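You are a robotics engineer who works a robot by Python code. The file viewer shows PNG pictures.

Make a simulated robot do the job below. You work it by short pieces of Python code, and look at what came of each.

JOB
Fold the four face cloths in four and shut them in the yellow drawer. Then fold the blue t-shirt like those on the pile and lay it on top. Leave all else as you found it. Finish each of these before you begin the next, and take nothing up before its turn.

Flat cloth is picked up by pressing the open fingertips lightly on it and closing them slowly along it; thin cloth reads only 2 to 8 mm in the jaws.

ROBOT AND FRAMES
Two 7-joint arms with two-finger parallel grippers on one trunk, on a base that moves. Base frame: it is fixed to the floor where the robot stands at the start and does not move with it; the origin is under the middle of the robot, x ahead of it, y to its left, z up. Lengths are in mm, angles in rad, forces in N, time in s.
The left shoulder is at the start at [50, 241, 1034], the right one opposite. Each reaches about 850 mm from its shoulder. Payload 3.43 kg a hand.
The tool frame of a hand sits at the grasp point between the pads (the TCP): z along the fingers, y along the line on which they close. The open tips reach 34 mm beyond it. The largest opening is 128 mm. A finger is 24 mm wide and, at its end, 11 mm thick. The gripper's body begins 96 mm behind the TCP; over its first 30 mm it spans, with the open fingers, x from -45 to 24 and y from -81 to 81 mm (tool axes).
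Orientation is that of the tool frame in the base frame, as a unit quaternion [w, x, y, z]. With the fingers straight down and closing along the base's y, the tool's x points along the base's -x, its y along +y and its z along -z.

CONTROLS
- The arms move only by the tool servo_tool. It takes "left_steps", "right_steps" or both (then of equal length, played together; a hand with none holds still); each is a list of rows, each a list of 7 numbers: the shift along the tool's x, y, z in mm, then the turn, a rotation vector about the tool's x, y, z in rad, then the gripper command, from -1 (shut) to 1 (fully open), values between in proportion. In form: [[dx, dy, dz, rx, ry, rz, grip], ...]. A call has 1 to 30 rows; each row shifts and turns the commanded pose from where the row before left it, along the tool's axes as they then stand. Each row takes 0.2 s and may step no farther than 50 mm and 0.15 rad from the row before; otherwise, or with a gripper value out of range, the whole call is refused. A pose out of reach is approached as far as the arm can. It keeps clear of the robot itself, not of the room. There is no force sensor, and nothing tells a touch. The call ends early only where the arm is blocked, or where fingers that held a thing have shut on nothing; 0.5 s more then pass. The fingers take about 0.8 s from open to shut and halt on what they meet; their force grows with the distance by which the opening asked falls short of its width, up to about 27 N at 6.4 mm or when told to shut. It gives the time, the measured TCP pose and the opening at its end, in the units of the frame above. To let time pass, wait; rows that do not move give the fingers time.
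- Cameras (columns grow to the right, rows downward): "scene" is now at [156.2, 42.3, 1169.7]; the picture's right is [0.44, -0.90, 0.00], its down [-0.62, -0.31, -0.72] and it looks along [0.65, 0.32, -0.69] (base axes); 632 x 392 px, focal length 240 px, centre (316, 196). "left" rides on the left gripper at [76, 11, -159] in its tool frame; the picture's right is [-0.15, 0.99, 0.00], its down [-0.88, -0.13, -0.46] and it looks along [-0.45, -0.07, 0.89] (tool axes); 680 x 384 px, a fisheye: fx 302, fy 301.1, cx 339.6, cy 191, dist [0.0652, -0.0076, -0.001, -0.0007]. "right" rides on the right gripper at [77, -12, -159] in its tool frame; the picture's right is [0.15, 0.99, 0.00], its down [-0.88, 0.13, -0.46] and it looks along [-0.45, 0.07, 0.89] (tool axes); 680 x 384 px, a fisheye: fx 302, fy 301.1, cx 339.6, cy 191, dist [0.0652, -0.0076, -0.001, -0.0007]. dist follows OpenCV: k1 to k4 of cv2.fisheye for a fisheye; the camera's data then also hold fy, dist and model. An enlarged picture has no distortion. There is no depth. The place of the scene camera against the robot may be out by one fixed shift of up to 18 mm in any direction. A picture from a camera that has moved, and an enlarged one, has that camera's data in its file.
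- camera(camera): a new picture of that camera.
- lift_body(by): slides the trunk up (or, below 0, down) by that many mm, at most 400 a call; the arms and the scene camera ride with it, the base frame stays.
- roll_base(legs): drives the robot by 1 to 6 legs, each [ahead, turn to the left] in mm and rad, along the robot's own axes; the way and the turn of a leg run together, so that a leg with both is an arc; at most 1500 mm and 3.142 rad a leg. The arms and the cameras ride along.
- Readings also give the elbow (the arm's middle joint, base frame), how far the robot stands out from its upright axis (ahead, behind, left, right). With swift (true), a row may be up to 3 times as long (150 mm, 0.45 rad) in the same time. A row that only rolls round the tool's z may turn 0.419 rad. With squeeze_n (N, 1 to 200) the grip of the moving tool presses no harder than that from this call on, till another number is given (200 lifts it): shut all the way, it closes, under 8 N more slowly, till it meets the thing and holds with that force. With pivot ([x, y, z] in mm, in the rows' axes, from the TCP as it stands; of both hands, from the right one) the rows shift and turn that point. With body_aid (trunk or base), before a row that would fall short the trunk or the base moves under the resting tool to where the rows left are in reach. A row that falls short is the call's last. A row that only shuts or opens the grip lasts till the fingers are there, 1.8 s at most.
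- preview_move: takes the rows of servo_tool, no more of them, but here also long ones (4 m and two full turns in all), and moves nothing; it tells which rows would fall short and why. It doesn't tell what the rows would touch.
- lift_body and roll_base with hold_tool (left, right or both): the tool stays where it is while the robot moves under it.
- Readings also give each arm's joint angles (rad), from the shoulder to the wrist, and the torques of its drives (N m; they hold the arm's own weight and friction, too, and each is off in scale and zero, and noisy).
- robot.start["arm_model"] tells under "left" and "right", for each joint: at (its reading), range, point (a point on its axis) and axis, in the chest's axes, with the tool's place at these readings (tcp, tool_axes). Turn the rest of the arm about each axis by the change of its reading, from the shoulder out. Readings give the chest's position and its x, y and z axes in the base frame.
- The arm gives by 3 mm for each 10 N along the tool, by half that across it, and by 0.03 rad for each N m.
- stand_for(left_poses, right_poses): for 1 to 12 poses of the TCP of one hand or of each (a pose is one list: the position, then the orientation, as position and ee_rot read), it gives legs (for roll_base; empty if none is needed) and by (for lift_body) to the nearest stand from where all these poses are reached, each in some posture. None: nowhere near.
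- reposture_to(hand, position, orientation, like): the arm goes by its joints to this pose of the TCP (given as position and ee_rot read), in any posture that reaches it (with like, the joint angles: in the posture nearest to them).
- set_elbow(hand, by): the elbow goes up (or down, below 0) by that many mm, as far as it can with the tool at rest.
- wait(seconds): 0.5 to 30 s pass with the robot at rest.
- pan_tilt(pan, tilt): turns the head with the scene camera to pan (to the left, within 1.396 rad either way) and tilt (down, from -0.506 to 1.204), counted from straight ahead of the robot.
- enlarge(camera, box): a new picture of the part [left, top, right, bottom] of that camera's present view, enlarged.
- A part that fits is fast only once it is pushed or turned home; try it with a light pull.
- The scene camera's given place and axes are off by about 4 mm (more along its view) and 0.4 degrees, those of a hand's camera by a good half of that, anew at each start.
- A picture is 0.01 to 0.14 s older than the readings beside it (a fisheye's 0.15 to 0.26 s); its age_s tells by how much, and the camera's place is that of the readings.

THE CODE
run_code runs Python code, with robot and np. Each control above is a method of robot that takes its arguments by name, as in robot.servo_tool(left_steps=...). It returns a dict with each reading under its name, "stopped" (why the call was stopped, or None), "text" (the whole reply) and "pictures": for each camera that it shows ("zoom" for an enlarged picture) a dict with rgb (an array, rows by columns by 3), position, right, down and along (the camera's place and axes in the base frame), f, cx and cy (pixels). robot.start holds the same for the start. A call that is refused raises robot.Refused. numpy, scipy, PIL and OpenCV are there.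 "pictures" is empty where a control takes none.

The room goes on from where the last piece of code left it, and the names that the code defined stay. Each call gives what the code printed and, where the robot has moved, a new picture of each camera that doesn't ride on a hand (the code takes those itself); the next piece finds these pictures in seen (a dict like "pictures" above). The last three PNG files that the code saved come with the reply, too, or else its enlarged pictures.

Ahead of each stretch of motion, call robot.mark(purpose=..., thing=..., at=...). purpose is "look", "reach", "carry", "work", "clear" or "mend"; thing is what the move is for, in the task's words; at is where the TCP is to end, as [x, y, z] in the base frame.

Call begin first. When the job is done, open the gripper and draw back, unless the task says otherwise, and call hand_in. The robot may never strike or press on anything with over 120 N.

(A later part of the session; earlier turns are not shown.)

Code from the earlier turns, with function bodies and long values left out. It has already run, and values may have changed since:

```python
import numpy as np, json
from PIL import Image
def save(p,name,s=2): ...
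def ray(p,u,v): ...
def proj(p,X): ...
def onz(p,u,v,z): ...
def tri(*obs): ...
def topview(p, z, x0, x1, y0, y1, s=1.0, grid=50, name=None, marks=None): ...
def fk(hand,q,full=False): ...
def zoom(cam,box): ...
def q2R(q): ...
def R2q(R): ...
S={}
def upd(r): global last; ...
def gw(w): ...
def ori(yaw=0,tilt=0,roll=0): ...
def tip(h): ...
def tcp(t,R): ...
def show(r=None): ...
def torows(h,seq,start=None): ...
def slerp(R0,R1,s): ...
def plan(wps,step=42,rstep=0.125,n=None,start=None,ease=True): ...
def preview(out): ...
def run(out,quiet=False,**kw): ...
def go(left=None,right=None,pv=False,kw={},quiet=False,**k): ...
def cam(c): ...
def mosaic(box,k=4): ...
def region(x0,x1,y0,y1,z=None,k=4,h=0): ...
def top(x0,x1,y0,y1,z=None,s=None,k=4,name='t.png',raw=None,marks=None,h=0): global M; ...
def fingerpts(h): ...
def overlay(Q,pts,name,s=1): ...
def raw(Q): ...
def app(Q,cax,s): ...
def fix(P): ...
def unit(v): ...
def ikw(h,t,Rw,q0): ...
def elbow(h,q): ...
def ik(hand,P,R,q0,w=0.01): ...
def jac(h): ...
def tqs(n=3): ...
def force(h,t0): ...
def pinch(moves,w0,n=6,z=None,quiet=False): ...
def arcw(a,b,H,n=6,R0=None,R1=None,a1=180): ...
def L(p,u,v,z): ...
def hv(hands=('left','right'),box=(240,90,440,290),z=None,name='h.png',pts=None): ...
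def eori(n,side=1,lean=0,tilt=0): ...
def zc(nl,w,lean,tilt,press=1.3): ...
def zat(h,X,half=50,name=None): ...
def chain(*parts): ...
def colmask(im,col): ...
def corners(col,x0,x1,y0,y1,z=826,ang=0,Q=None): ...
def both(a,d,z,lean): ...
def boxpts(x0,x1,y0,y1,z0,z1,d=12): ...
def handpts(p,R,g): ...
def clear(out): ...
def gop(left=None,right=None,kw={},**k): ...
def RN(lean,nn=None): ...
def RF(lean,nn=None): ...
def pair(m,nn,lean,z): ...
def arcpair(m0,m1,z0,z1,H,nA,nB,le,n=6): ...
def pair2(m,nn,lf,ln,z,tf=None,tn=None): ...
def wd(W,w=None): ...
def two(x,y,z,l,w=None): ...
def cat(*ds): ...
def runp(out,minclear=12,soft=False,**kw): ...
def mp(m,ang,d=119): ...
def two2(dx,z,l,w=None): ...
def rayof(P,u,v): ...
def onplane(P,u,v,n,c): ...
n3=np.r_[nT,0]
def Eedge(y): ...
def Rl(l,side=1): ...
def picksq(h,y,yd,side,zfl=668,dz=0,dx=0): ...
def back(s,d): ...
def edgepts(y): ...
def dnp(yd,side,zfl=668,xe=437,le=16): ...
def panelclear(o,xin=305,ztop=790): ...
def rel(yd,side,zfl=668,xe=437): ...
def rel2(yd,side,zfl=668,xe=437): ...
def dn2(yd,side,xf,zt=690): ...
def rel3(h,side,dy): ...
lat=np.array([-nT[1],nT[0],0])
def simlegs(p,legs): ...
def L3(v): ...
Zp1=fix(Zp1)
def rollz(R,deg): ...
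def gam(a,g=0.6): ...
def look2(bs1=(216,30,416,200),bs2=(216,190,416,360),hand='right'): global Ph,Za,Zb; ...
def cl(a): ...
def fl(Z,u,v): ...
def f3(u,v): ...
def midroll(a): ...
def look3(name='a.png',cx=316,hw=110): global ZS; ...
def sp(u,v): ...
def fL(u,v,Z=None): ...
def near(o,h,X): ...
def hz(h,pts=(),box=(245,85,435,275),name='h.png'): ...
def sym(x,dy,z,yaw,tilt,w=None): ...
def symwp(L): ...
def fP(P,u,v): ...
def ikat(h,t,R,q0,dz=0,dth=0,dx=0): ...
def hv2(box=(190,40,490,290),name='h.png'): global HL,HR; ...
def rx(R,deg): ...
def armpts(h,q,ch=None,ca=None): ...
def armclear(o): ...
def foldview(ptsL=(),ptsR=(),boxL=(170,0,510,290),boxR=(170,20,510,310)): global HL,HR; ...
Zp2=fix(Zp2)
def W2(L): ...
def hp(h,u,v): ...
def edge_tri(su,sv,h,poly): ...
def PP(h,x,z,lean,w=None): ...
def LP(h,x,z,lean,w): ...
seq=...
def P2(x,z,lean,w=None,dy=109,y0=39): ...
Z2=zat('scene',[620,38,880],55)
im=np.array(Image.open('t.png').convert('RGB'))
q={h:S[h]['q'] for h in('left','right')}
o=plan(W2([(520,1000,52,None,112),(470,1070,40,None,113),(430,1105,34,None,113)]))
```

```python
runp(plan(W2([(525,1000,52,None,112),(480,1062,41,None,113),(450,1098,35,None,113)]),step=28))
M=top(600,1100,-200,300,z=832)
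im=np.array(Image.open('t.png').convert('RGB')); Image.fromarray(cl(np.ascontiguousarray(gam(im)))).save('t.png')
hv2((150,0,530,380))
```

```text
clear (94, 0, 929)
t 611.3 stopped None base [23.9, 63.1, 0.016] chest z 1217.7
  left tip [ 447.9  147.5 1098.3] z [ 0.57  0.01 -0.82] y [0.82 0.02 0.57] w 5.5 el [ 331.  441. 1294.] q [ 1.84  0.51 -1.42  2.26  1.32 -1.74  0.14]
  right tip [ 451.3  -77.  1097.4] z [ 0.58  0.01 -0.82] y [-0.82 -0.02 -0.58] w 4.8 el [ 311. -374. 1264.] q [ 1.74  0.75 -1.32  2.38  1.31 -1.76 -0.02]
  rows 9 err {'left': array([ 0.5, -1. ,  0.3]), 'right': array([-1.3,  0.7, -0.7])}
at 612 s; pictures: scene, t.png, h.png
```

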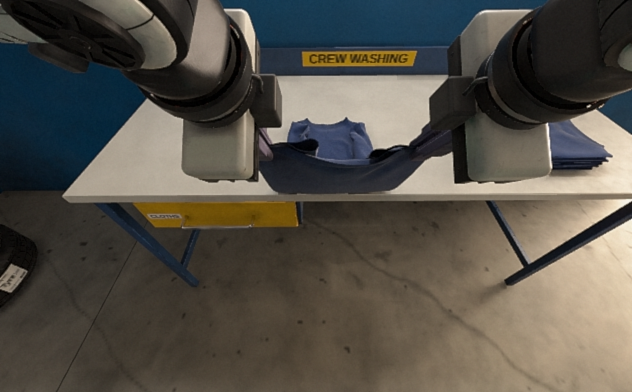

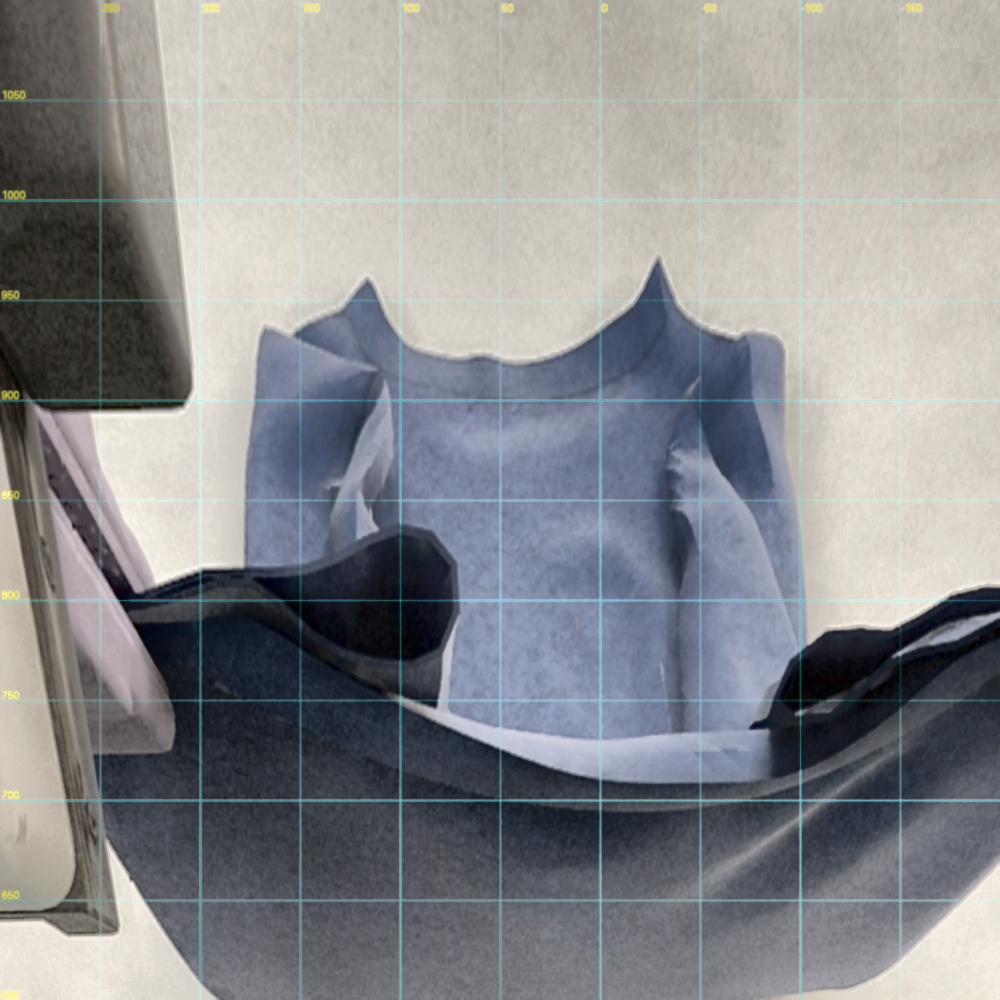

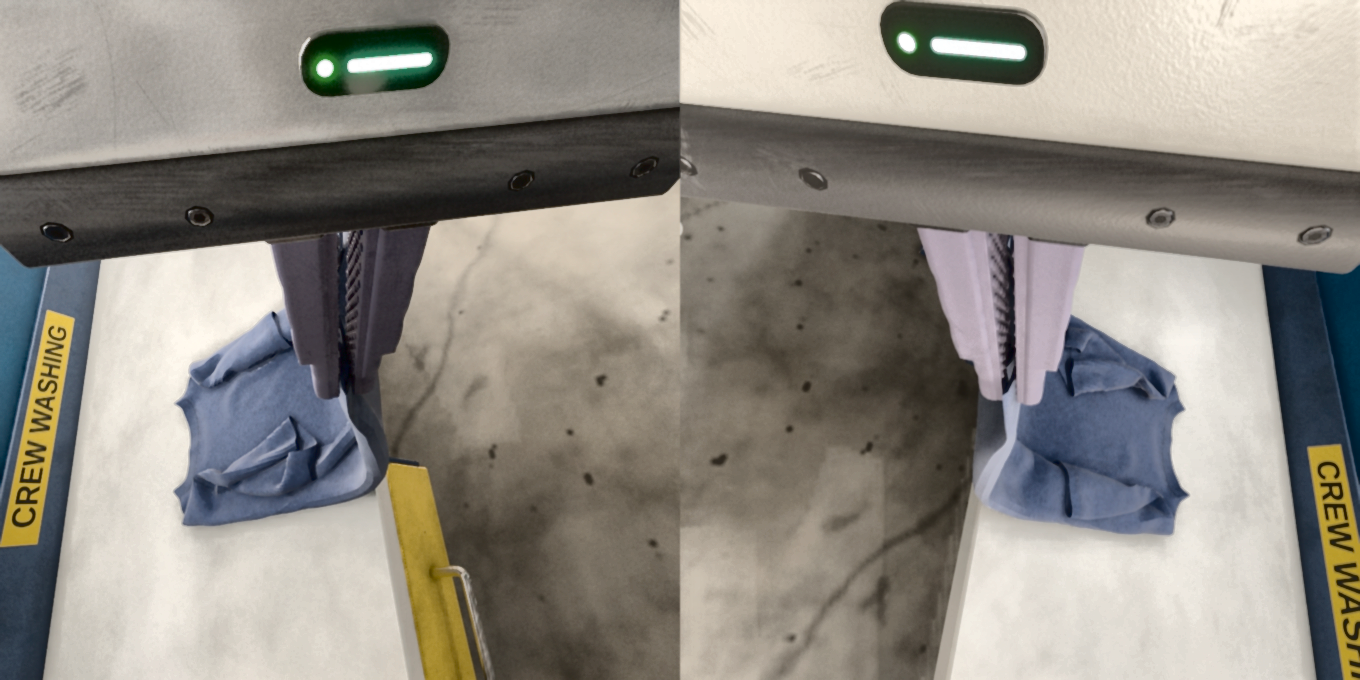

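```python
print('L corner',tri(hp('left',184,524),hp('right',1174,373)),'R corner',tri(hp('right',1172,534),hp('left',193,383)))
print('L neck',tri(hp('left',174,492),hp('right',1185,409)),'R neck',tri(hp('right',1190,495),hp('left',175,402)))
runp(plan(W2([(460,1003,24,None,113,38)]),step=30),quiet=True)
r=upd(robot.roll_base(legs=[[336,0]]));show(r)
hv2((150,0,530,380))
```

```text
L corner (array([920.1, 166. , 836.7]), [1.5, 1.5]) R corner (array([975.7, -86.1, 787.7]), [3.4, 3.4])
L neck (array([959.6, 114.1, 828.7]), [2.1, 2.1]) R neck (array([950.4, -31.2, 841.2]), [2.3, 2.3])
clear (95, 0, 1088)
t 616.6 stopped None base [355.1, 64.4, 0.017] chest z 1217.4
  left tip [ 793.5  156.  1003.1] z [ 0.41  0.01 -0.91] y [0.91 0.03 0.41] w 5.5 el [ 673.  454. 1240.] q [ 1.65  0.53 -1.53  2.15  1.25 -1.62  0.04]
  right tip [ 800.6  -69.4 1003.6] z [ 0.41  0.01 -0.91] y [-0.91 -0.02 -0.41] w 4.8 el [ 652. -368. 1216.] q [ 1.55  0.76 -1.43  2.25  1.22 -1.64 -0.12]
at 617 s; pictures: scene, h.png
```

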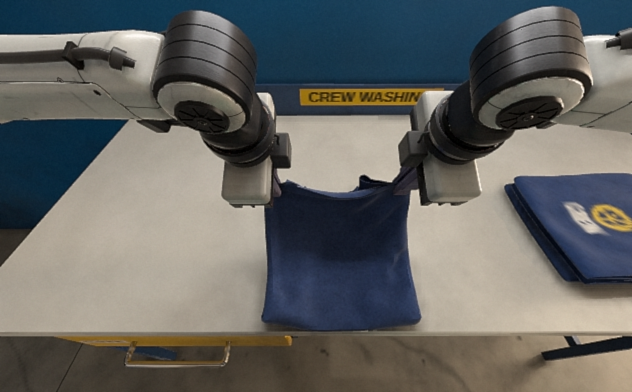

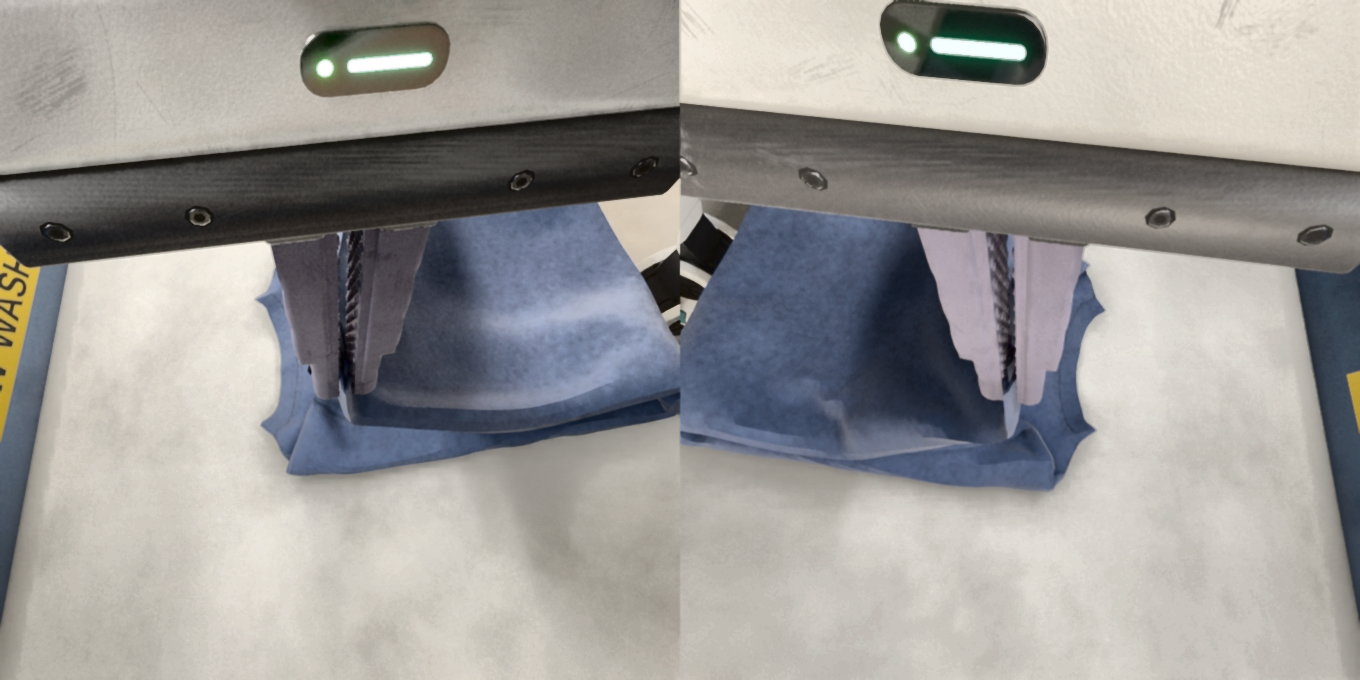

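```python
print('L neck',tri(hp('left',261,425),hp('right',1105,309)),'R neck',tri(hp('right',1097,432),hp('left',256,300)))
for z in(826,836):
    print(z,'L corner',onz(*hp('left',286,471),z).round(1),'R corner',onz(*hp('right',1053,489),z).round(1))
    print('  L side',[onz(*hp('left',u,v),z).round(1) for u,v in[(400,466),(550,440),(670,415)]],'R side',[onz(*hp('right',u,v),z).round(1) for u,v in[(950,485),(800,460),(690,442)]])
M=top(540,1000,-200,300,z=835)
im=np.array(Image.open('t.png').convert('RGB')); Image.fromarray(cl(np.ascontiguousarray(gam(im)))).save('t.png')
Zp3=fix(zoom('scene',[472,170,632,290])); Image.fromarray(cl(np.ascontiguousarray(gam(Zp3['rgb'])))).resize((Zp3['rgb'].shape[1]*2,Zp3['rgb'].shape[0]*2),Image.LANCZOS).save('a.png'); print(Zp3['rgb'].shape)
Image.fromarray(cl(np.ascontiguousarray(gam(Zp2['rgb'])))).resize((Zp2['rgb'].shape[1]*2,Zp2['rgb'].shape[0]*2),Image.LANCZOS).save('b.png'); print(Zp2['rgb'].shape,Zp2['position'],Zp1['position'])
```

```text
L neck (array([950.9, 114.4, 834.8]), [0.7, 0.7]) R neck (array([949.8, -30.1, 838.5]), [1.8, 1.8])
826 L corner [930.  161.7 826. ] R corner [918.1 -89.7 826. ]
  L side [array([819.3, 177. , 826. ]), array([700.4, 179.3, 826. ]), array([621.2, 178.1, 826. ])] R side [array([ 823. , -106.1,  826. ]), array([ 707.3, -112.3,  826. ]), array([ 637.2, -116.4,  826. ])]
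836 L corner [924.3 163.6 836. ] R corner [913.  -91.3 836. ]
  L side [array([816.6, 178.5, 836. ]), array([701. , 180.7, 836. ]), array([624. , 179.5, 836. ])] R side [array([ 820.5, -107.2,  836. ]), array([ 708.1, -113.3,  836. ]), array([ 639.8, -117.2,  836. ])]
(392, 632, 3)
(392, 632, 3) [ 279.38130593   68.02397385 1327.75039088] [ 260.84887606   20.6185459  1332.46850502]
at 617 s; pictures: t.png, a.png, b.png
```

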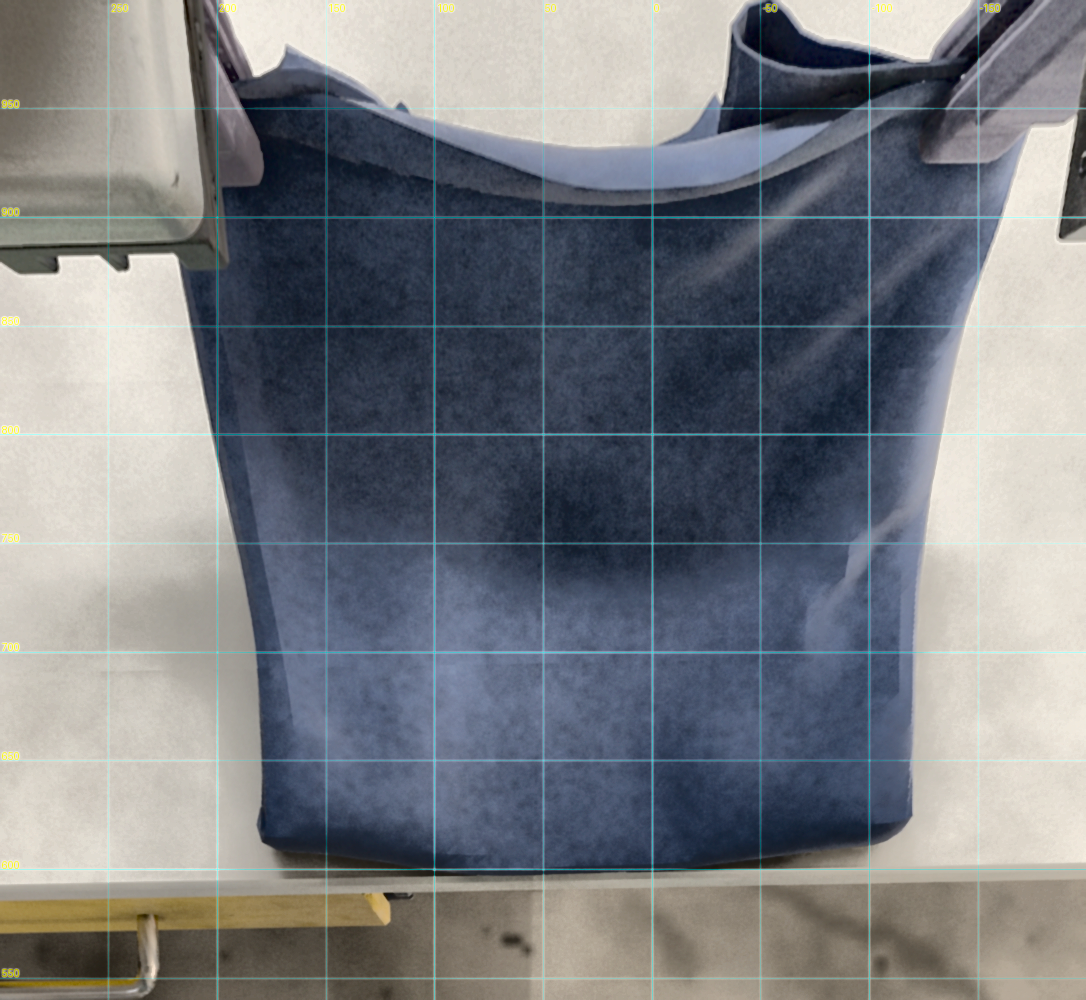

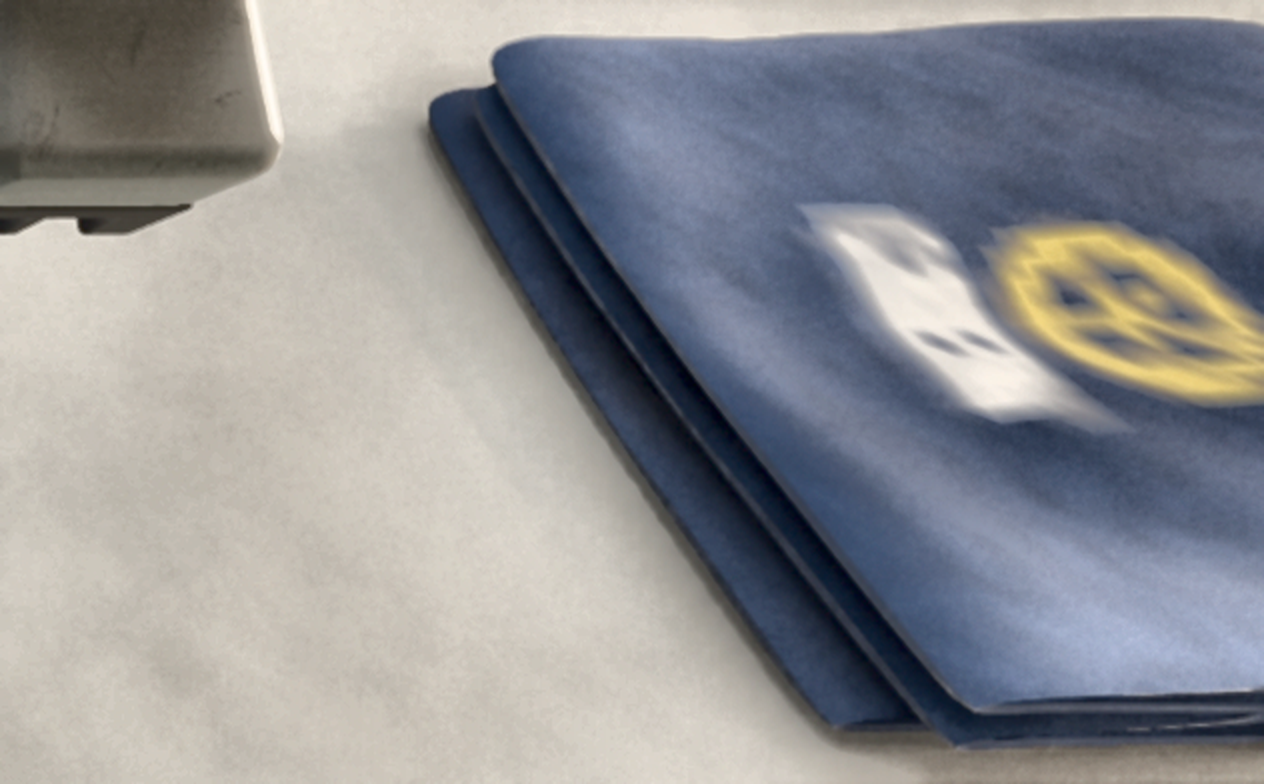

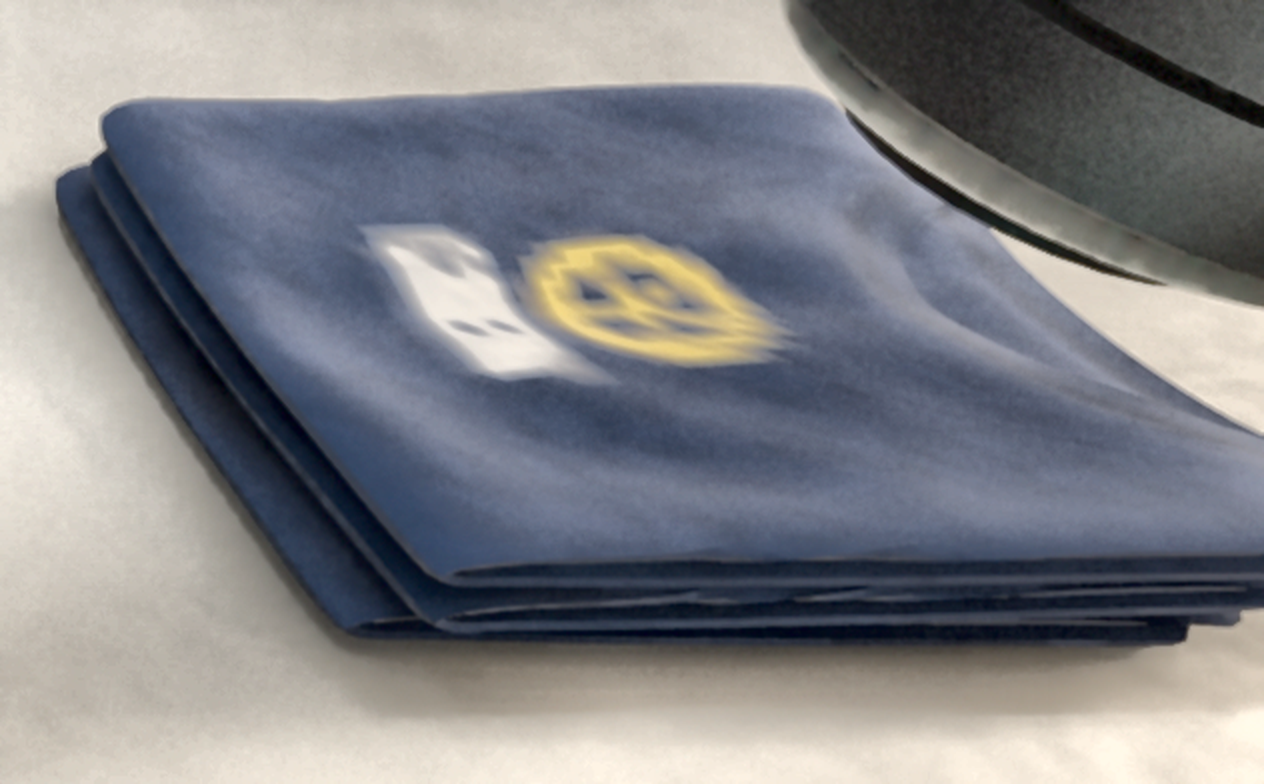

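```python
for a,b in[((945,343),(470,327)),((985,342),(505,326)),((975,708),(452,576)),((495,60),(102,122)),((835,726),(355,630))]:
    print(tri((Zp3,a[0]/2,a[1]/2),(Zp2,b[0]/2,b[1]/2)))
def P3(x,z,lean,w=None,dy=111,y0=37,sk=0):
    c=np.array([x,y0,z]);return (c+[sk,dy,0],Rl(lean,1),w),(c-[sk,dy,0],Rl(lean,-1),w)
def W3(L):
    a=[P3(*l) for l in L];return {'left':[p[0] for p in a],'right':[p[1] for p in a]}
o=plan(W3([(842,952,6,None,113,40,-1),(882,895,-8,None,113,37,1),(906,851,-13,None,113,37,2)]),step=25)
runp(o)
hv2((170,20,510,360))
M=top(540,1000,-200,300,z=838)
im=np.array(Image.open('t.png').convert('RGB')); Image.fromarray(cl(np.ascontiguousarray(gam(im)))).save('t.png')
```

```text
(array([ 820.1, -521.4,  869.9]), [0.2, 0.2])
(array([ 820.4, -534.8,  870.3]), [0.1, 0.1])
(array([ 692.7, -447.7,  866.8]), [1.5, 1.5])
(array([ 952.7, -433.8,  871.3]), [0.1, 0.1])
(array([ 702. , -443.9,  826.8]), [1.3, 1.3])
clear (97, 0, 959)
t 619.7 stopped None base [355.6, 64.4, 0.017] chest z 1217.4
  left tip [908.  149.8 851.3] z [-0.22 -0.   -0.97] y [ 0.97  0.02 -0.22] w 5.3 el [ 705.  288. 1160.] q [ 1.38 -0.02 -1.54  0.54  1.56 -1.62 -1.01]
  right tip [903.7 -76.4 850.4] z [-0.22 -0.01 -0.98] y [-0.98 -0.02  0.22] w 4.8 el [ 709. -229. 1153.] q [ 1.35  0.27 -1.49  0.86  1.51 -1.64 -0.98]
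  rows 9 err {'left': array([-0. , -0.3,  0.3]), 'right': array([-0.4, -0.3, -0.5])}
at 623 s; pictures: scene, h.png, t.png
```

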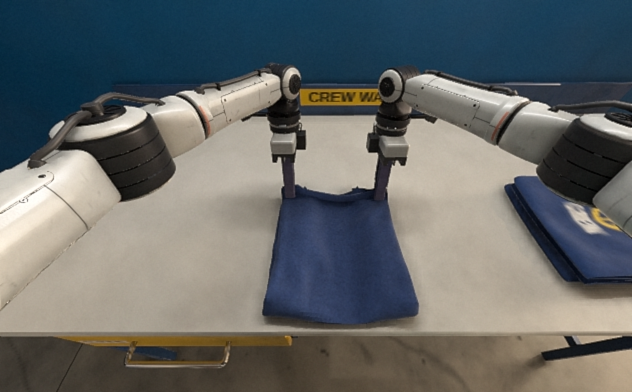

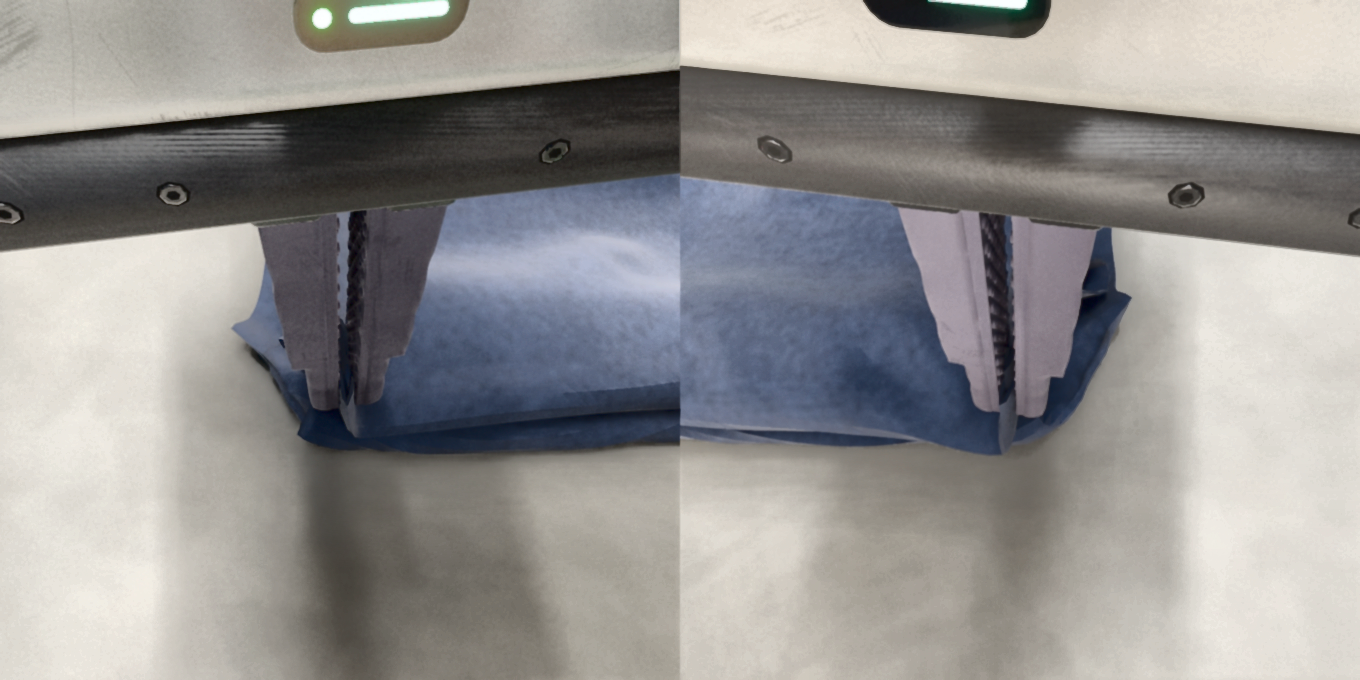

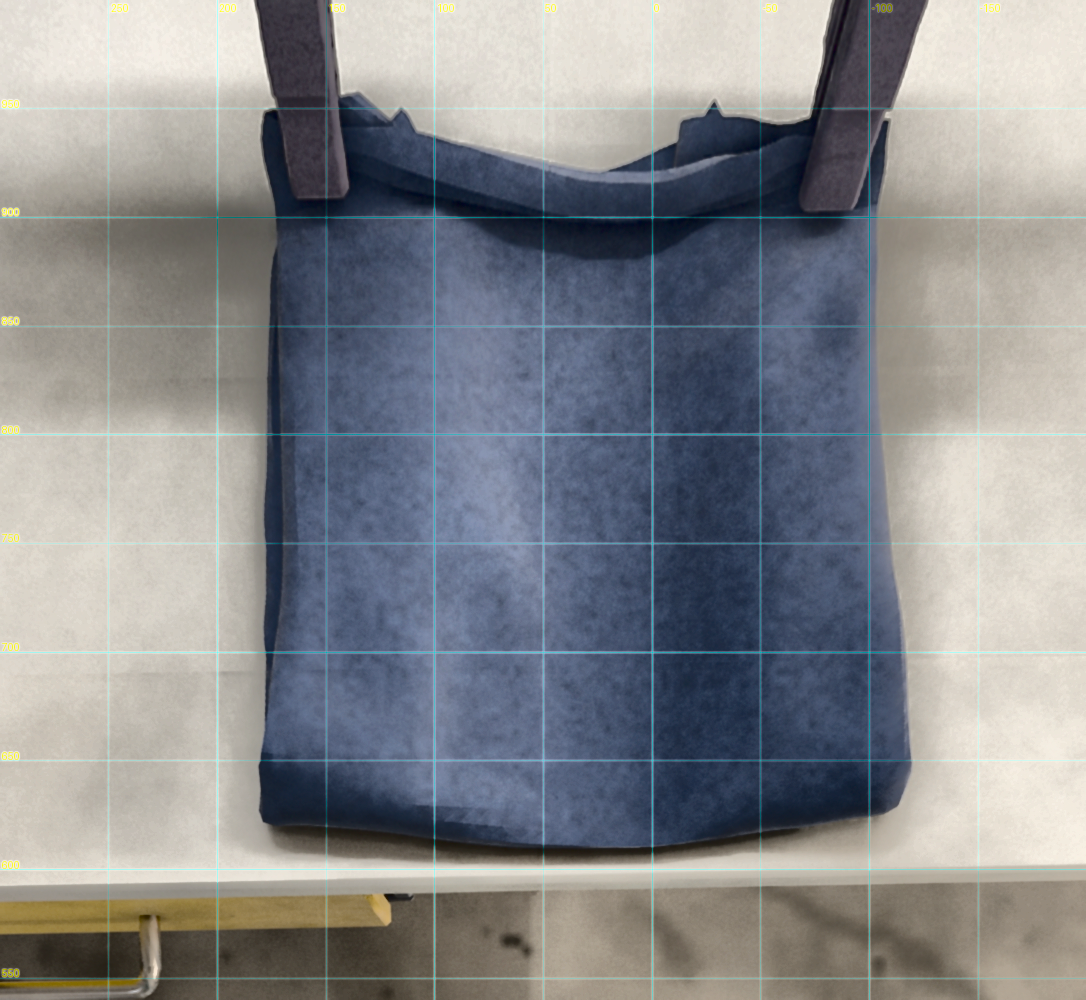

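```python
robot.mark(purpose='reach',thing='blue t-shirt',at=[900,145,857])
o=plan(W3([(910,853,-12,22,111,37,2),(908,857,-11,50,109,37,3),(903,856,-10,78,107,38,4)]),n=5)
runp(o)
hv2((170,20,510,360))
M=top(800,1000,-150,220,z=838)
im=np.array(Image.open('t.png').convert('RGB')); Image.fromarray(cl(np.ascontiguousarray(gam(im)))).save('t.png')
```

```text
clear (86, 4, 961)
t 624.9 stopped None base [355.6, 64.5, 0.017] chest z 1217.5
  left tip [907.2 145.6 855.8] z [-0.17 -0.01 -0.98] y [ 0.98  0.02 -0.17] w 78.1 el [ 705.  312. 1161.] q [ 1.39  0.05 -1.54  0.72  1.54 -1.58 -0.91]
  right tip [898.5 -68.5 856. ] z [-0.18 -0.   -0.98] y [-0.98 -0.02  0.18] w 78.1 el [ 707. -244. 1158.] q [ 1.37  0.32 -1.51  0.99  1.53 -1.6  -0.9 ]
  rows 5 err {'left': array([ 0.2,  0.8, -0.2]), 'right': array([-0.3,  0.5, -0.1])}
at 625 s; pictures: scene, h.png, t.png
```

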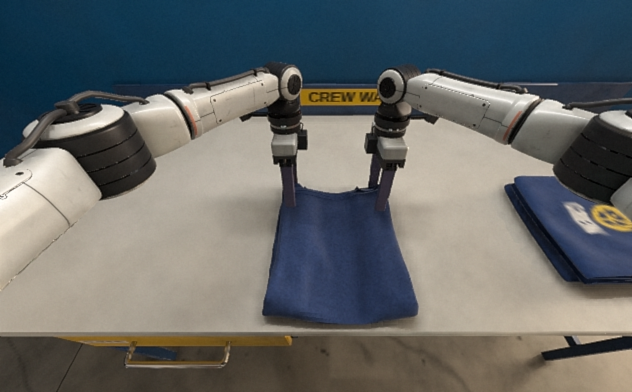

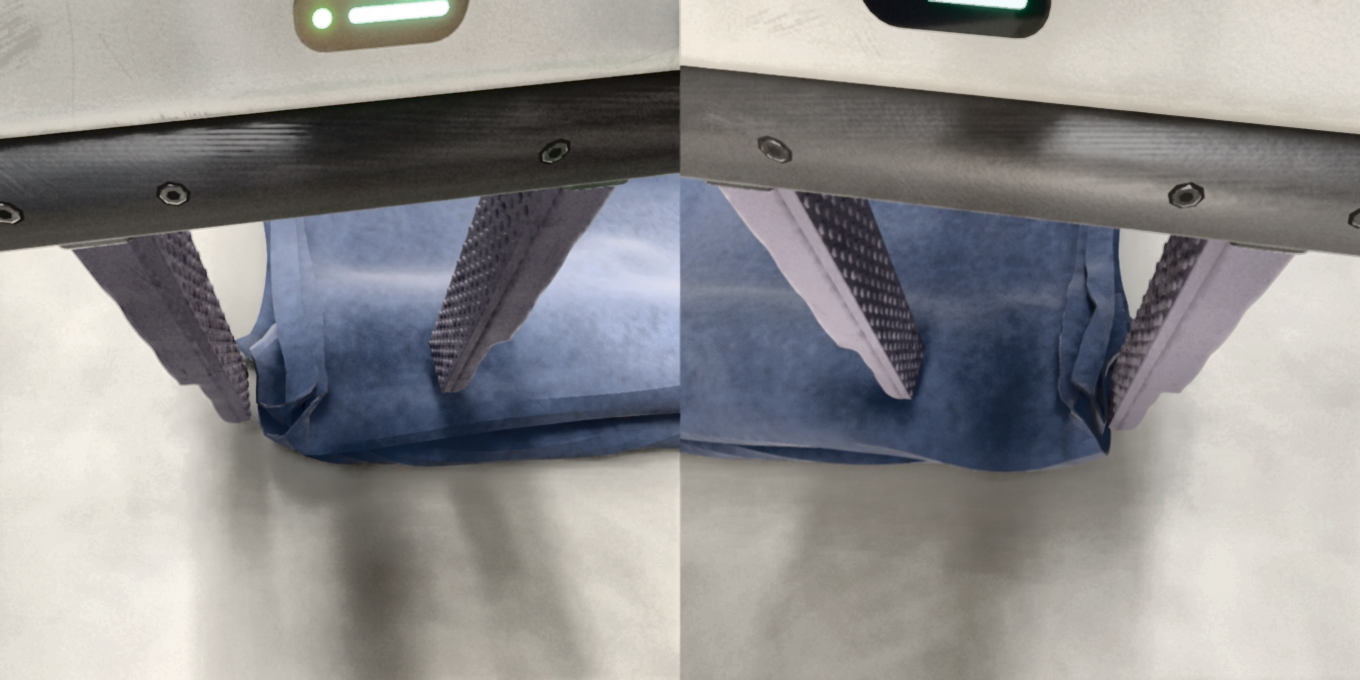

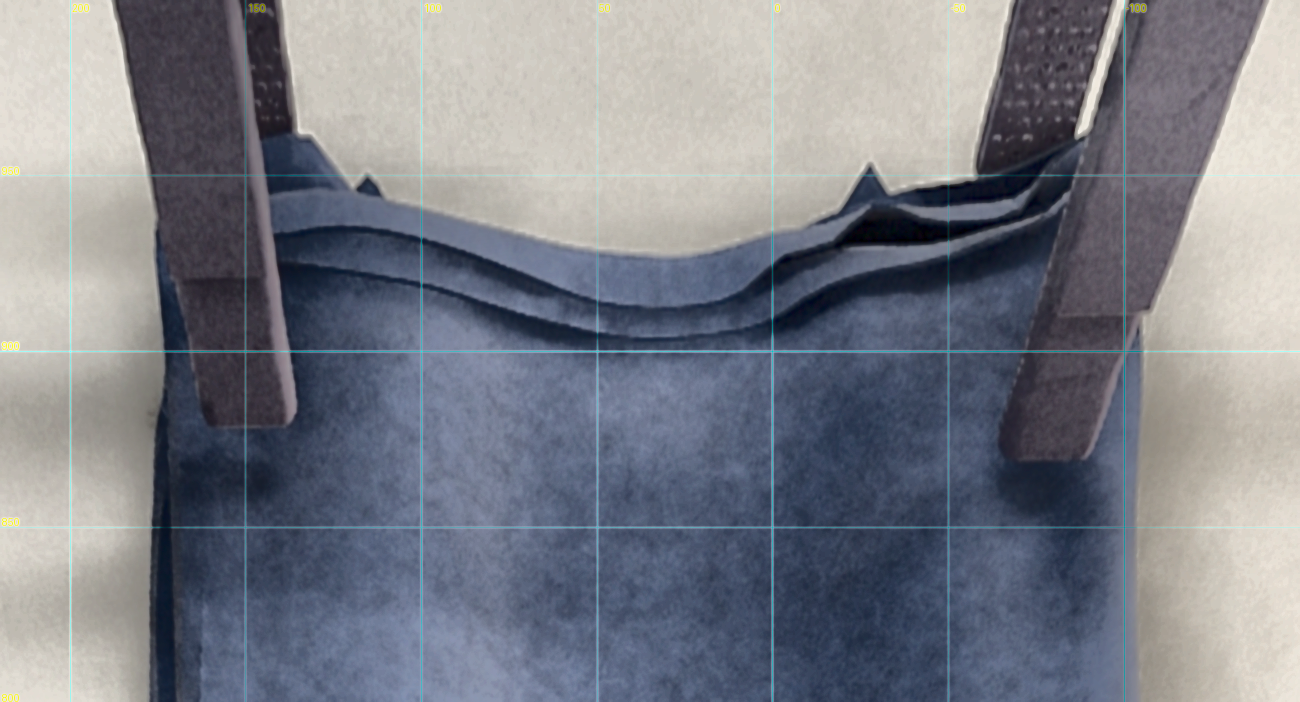

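```python
XN={'left':866,'right':857};YN={'left':143,'right':-66}
def SC(h,w,lean,zf=823.5,wc=None):
    u=np.cos(np.radians(lean))*n3+np.array([0,0,np.sin(np.radians(lean))])
    F=np.array([XN[h],YN[h],zf])+w*np.cos(np.radians(lean))*n3
    R=Rl(lean,1 if h=='left' else -1)
    return (tcp(F-w/2*u,R),R,gw(w if wc is None else wc))
seq=[(86,-9,850),(90,-8.5,846),(90,-8,836),(90,-8,827),(90,-8,823.5)]
tq0={h:S[h]['tq'].copy() for h in('left','right')}
o={h:[SC(h,*s) for s in seq] for h in('left','right')}
runp(o)
print({h:force(h,tq0[h]) if False else None for h in tq0})
hv2((190,40,490,340))
```

```text
clear (81, 2, 947)
t 626.5 stopped None base [355.6, 64.4, 0.017] chest z 1217.9
  left tip [910.7 143.9 829.7] z [-0.14 -0.   -0.99] y [ 0.99  0.02 -0.14] w 90.2 el [ 704.  310. 1153.] q [ 1.36  0.04 -1.6   0.72  1.54 -1.5  -0.9 ]
  right tip [902.1 -65.5 830.3] z [-0.14 -0.   -0.99] y [-0.99 -0.02  0.14] w 90.1 el [ 704. -246. 1146.] q [ 1.32  0.32 -1.52  1.01  1.48 -1.53 -0.88]
  rows 5 err {'left': array([ 0.1, -0.2, -0. ]), 'right': array([ 0.5, -0.6,  0.6])}
{'left': None, 'right': None}
at 627 s; pictures: scene, h.png
```

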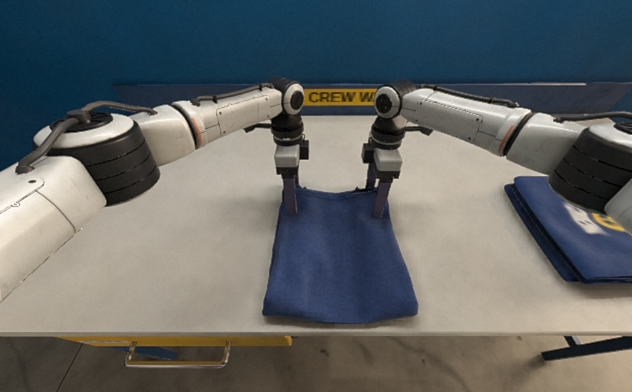

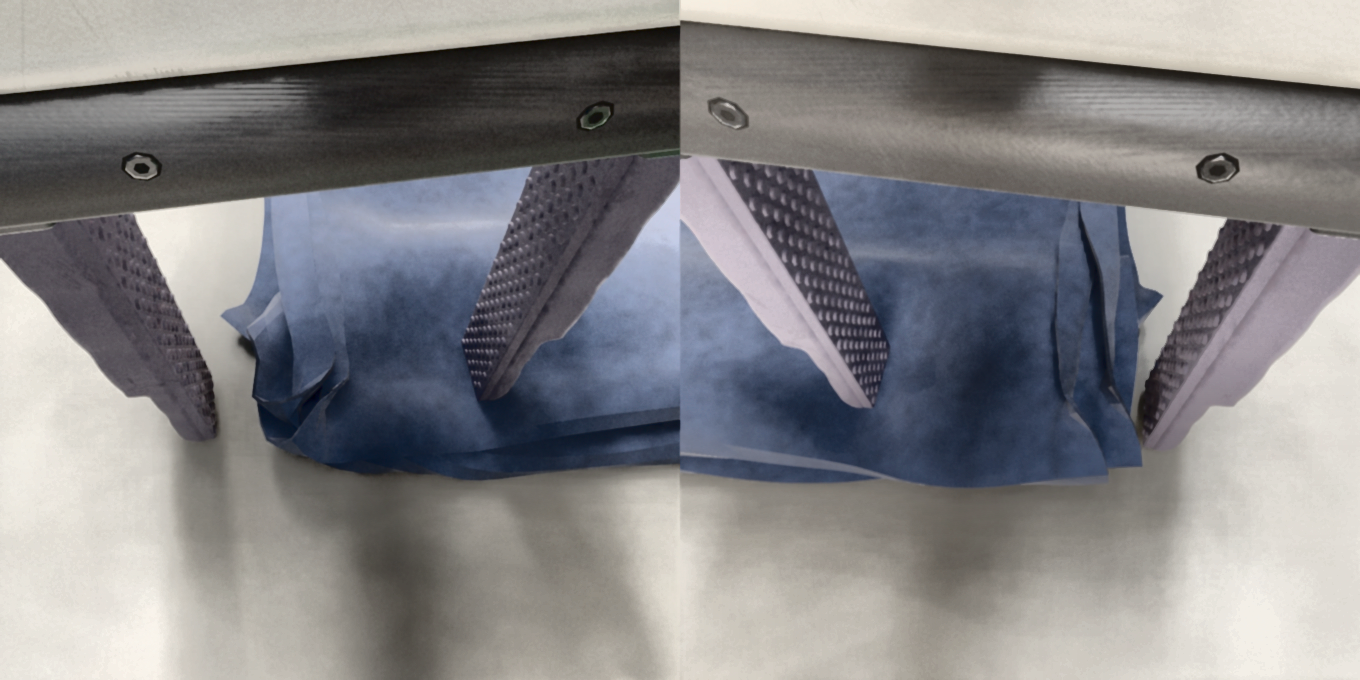

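```python
seq=[(84,-8.3,822.3),(74,-9.2,822),(64,-10.5,822),(54,-12,822),(44,-14,822),(35,-16,822),(27,-17,822.3),(22,-17,822.6,14),(20,-17,823,0),(20,-17,823,0),(20,-17,823,0)]
o={h:[SC(h,*s) for s in seq] for h in('left','right')}
runp(o)
hv2((230,80,450,300))
```

```text
clear (81, 0, 926)
t 629.9 stopped None base [355.6, 64.4, 0.017] chest z 1217.9
  left tip [875.2 142.3 828.3] z [-0.3  -0.01 -0.96] y [ 0.95  0.02 -0.3 ] w 10.0 el [ 702.  294. 1145.] q [ 1.33 -0.   -1.56  0.6   1.6  -1.63 -0.96]
  right tip [865.8 -64.2 829.9] z [-0.3  -0.   -0.96] y [-0.95 -0.03  0.3 ] w 14.0 el [ 704. -234. 1139.] q [ 1.3   0.28 -1.5   0.93  1.55 -1.65 -0.92]
  rows 11 err {'left': array([-0.2, -0.7,  2.4]), 'right': array([-0.6,  1.5,  4. ])}
at 630 s; pictures: scene, h.png
```

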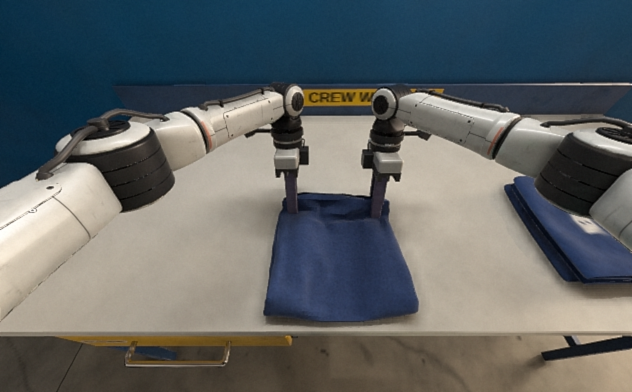

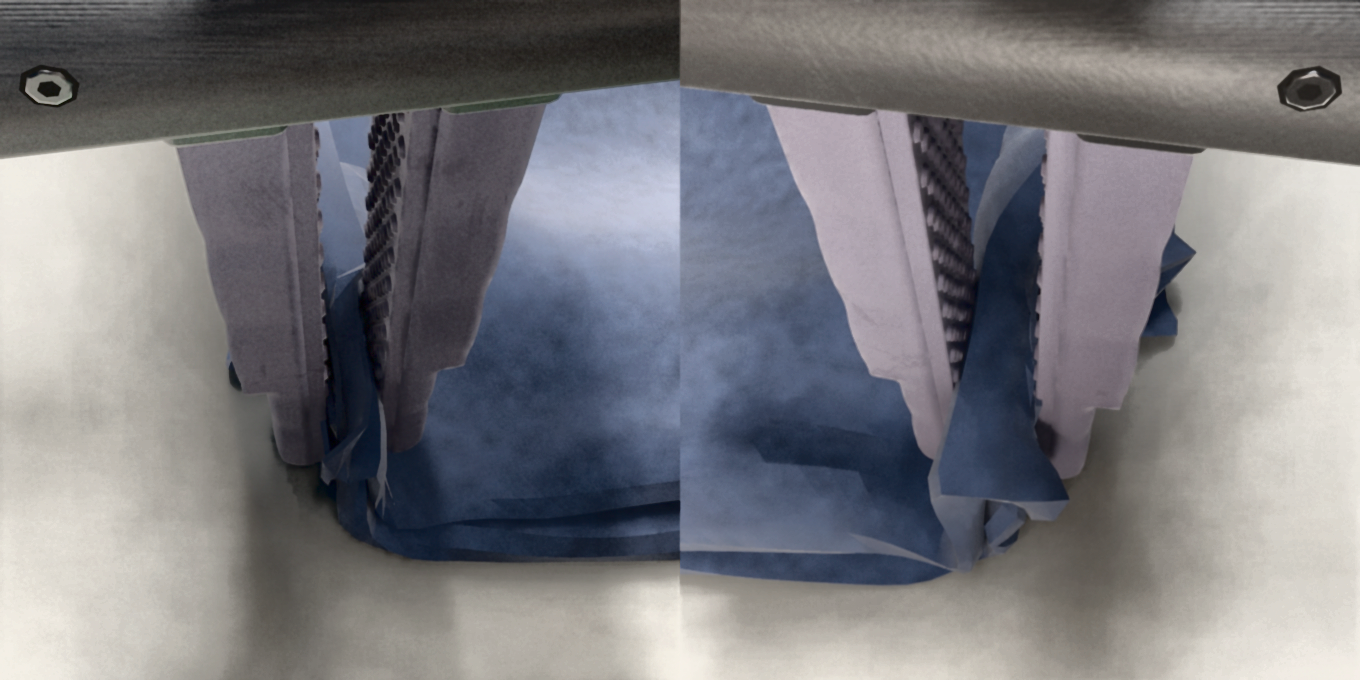

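```python
robot.mark(purpose='carry',thing='blue t-shirt',at=[740,-740,915])
o=plan(W3([(868,865,-14,None,103.5,39,4),(845,925,-5,None,104,39,3)]),step=25)
runp(o)
hv2((170,20,510,360))
Z2=zat('scene',[800,38,880],75); Image.fromarray(cl(np.ascontiguousarray(gam(Z2['rgb'])))).resize((1264,784),Image.LANCZOS).save('b.png')
```

```text
clear (79, 1, 947)
t 631.5 stopped None base [355.6, 64.4, 0.017] chest z 1217.9
  left tip [847.7 142.7 922.3] z [-0.09  0.   -1.  ] y [ 1.    0.02 -0.09] w 9.5 el [ 699.  389. 1195.] q [ 1.49  0.3  -1.54  1.36  1.57 -1.61 -0.52]
  right tip [842.1 -65.7 920. ] z [-0.09 -0.01 -1.  ] y [-1.   -0.02  0.09] w 12.6 el [ 688. -307. 1182.] q [ 1.44  0.53 -1.46  1.53  1.52 -1.65 -0.58]
  rows 5 err {'left': array([-0.3, -0.5, -2.7]), 'right': array([ 0. , -0.6, -5. ])}
at 632 s; pictures: scene, h.png, b.png
```

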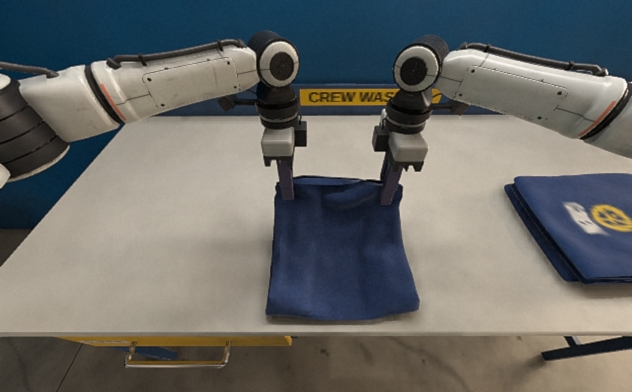

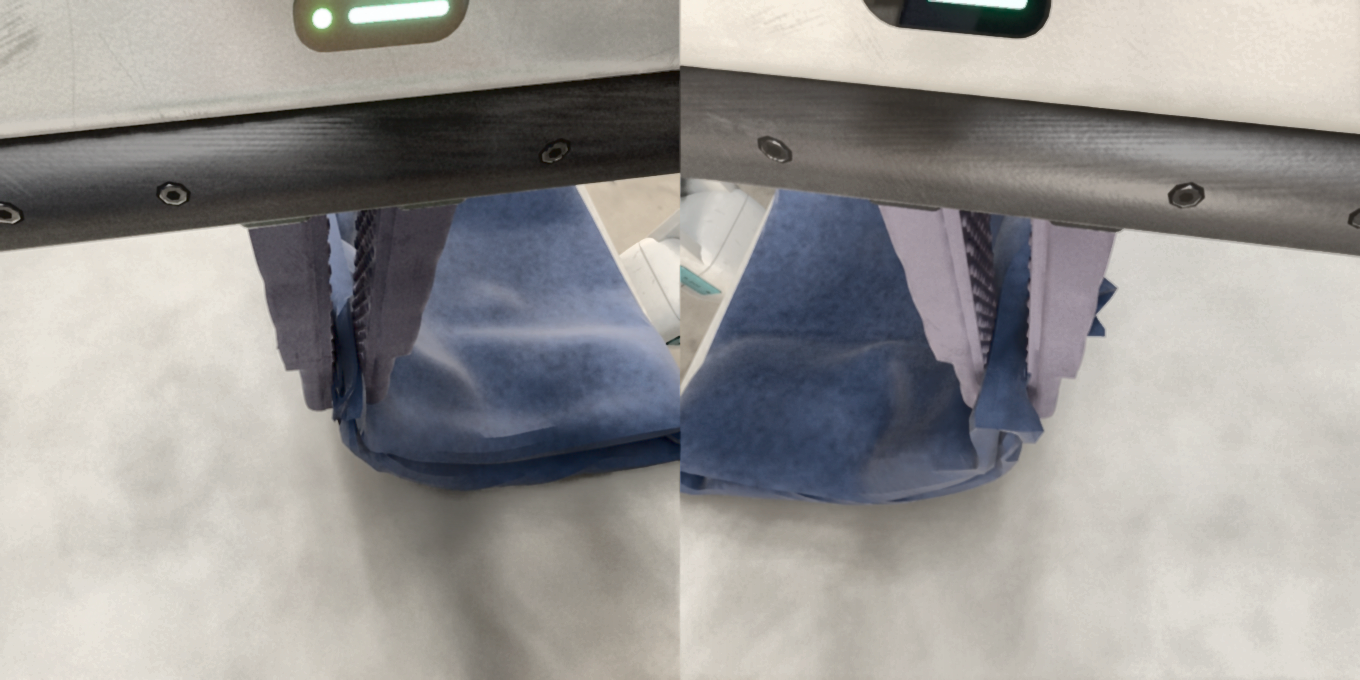

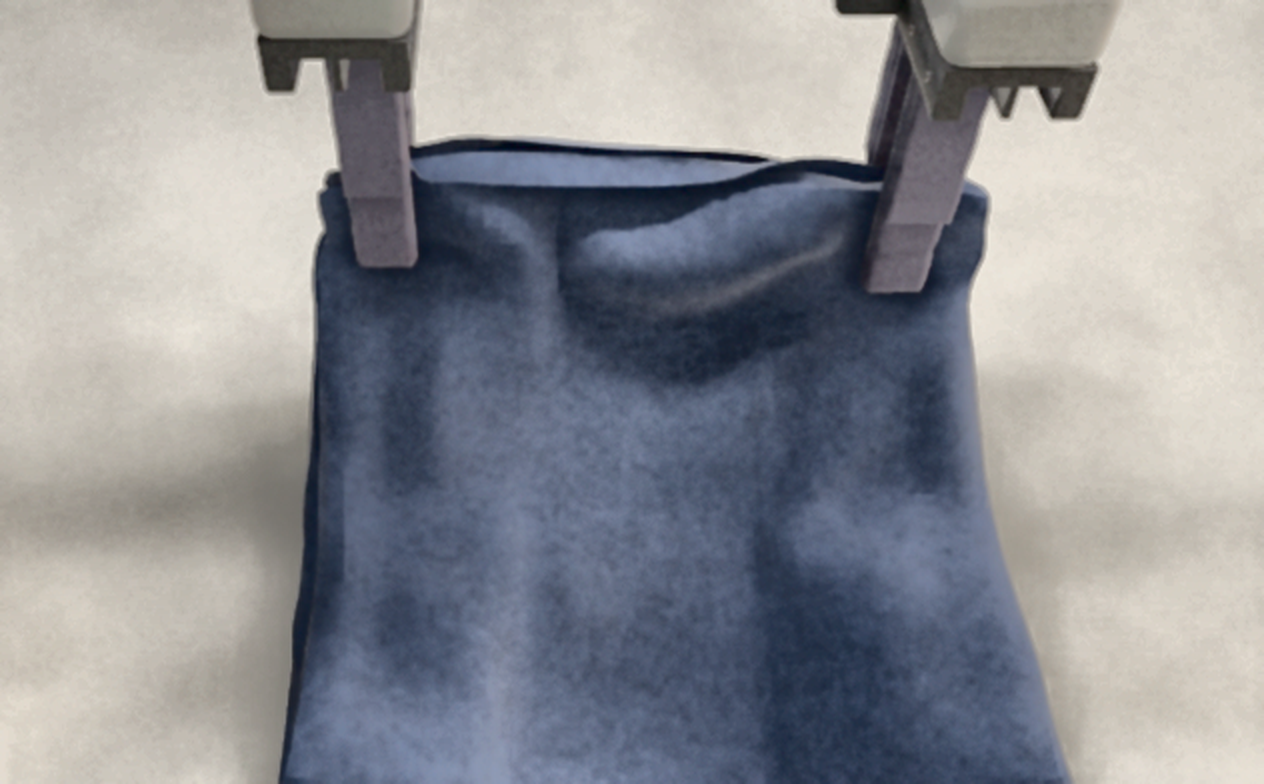

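```python
o=plan(W3([(815,1010,10,None,105,42,0),(800,1090,24,None,105,50,-1),(815,1165,35,None,105,58,-2)]),step=28)
print(armclear(o))
runp(o)
hv2((150,0,530,380))
r=upd(robot.pan_tilt(pan=-1.05,tilt=0.75))
P=fix(cam('scene'));save(P,'s.png',2)
```

```text
([98, 99, 100, 101, 101, 101, 101, 101, 101, 101, 101], array([ 656.,  453., 1319.]), array([ 662.,  -50., 1386.]))
clear (79, 0, 1063)
t 635.0 stopped None base [355.6, 64.5, 0.017] chest z 1217.2
  left tip [ 812.   162.9 1165.6] z [ 0.58  0.02 -0.82] y [0.82 0.01 0.58] w 8.8 el [ 657.  451. 1319.] q [ 1.93  0.52 -1.33  2.09  1.43 -1.78 -0.05]
  right tip [ 816.4  -46.8 1165.3] z [ 0.58  0.01 -0.82] y [-0.81 -0.02 -0.58] w 11.6 el [ 655. -341. 1309.] q [ 1.92  0.65 -1.31  2.15  1.44 -1.77 -0.12]
  rows 11 err {'left': array([-1.1, -0.3,  0.4]), 'right': array([-0.8,  0.2,  0.1])}
at 638 s; pictures: scene, h.png, s.png
```

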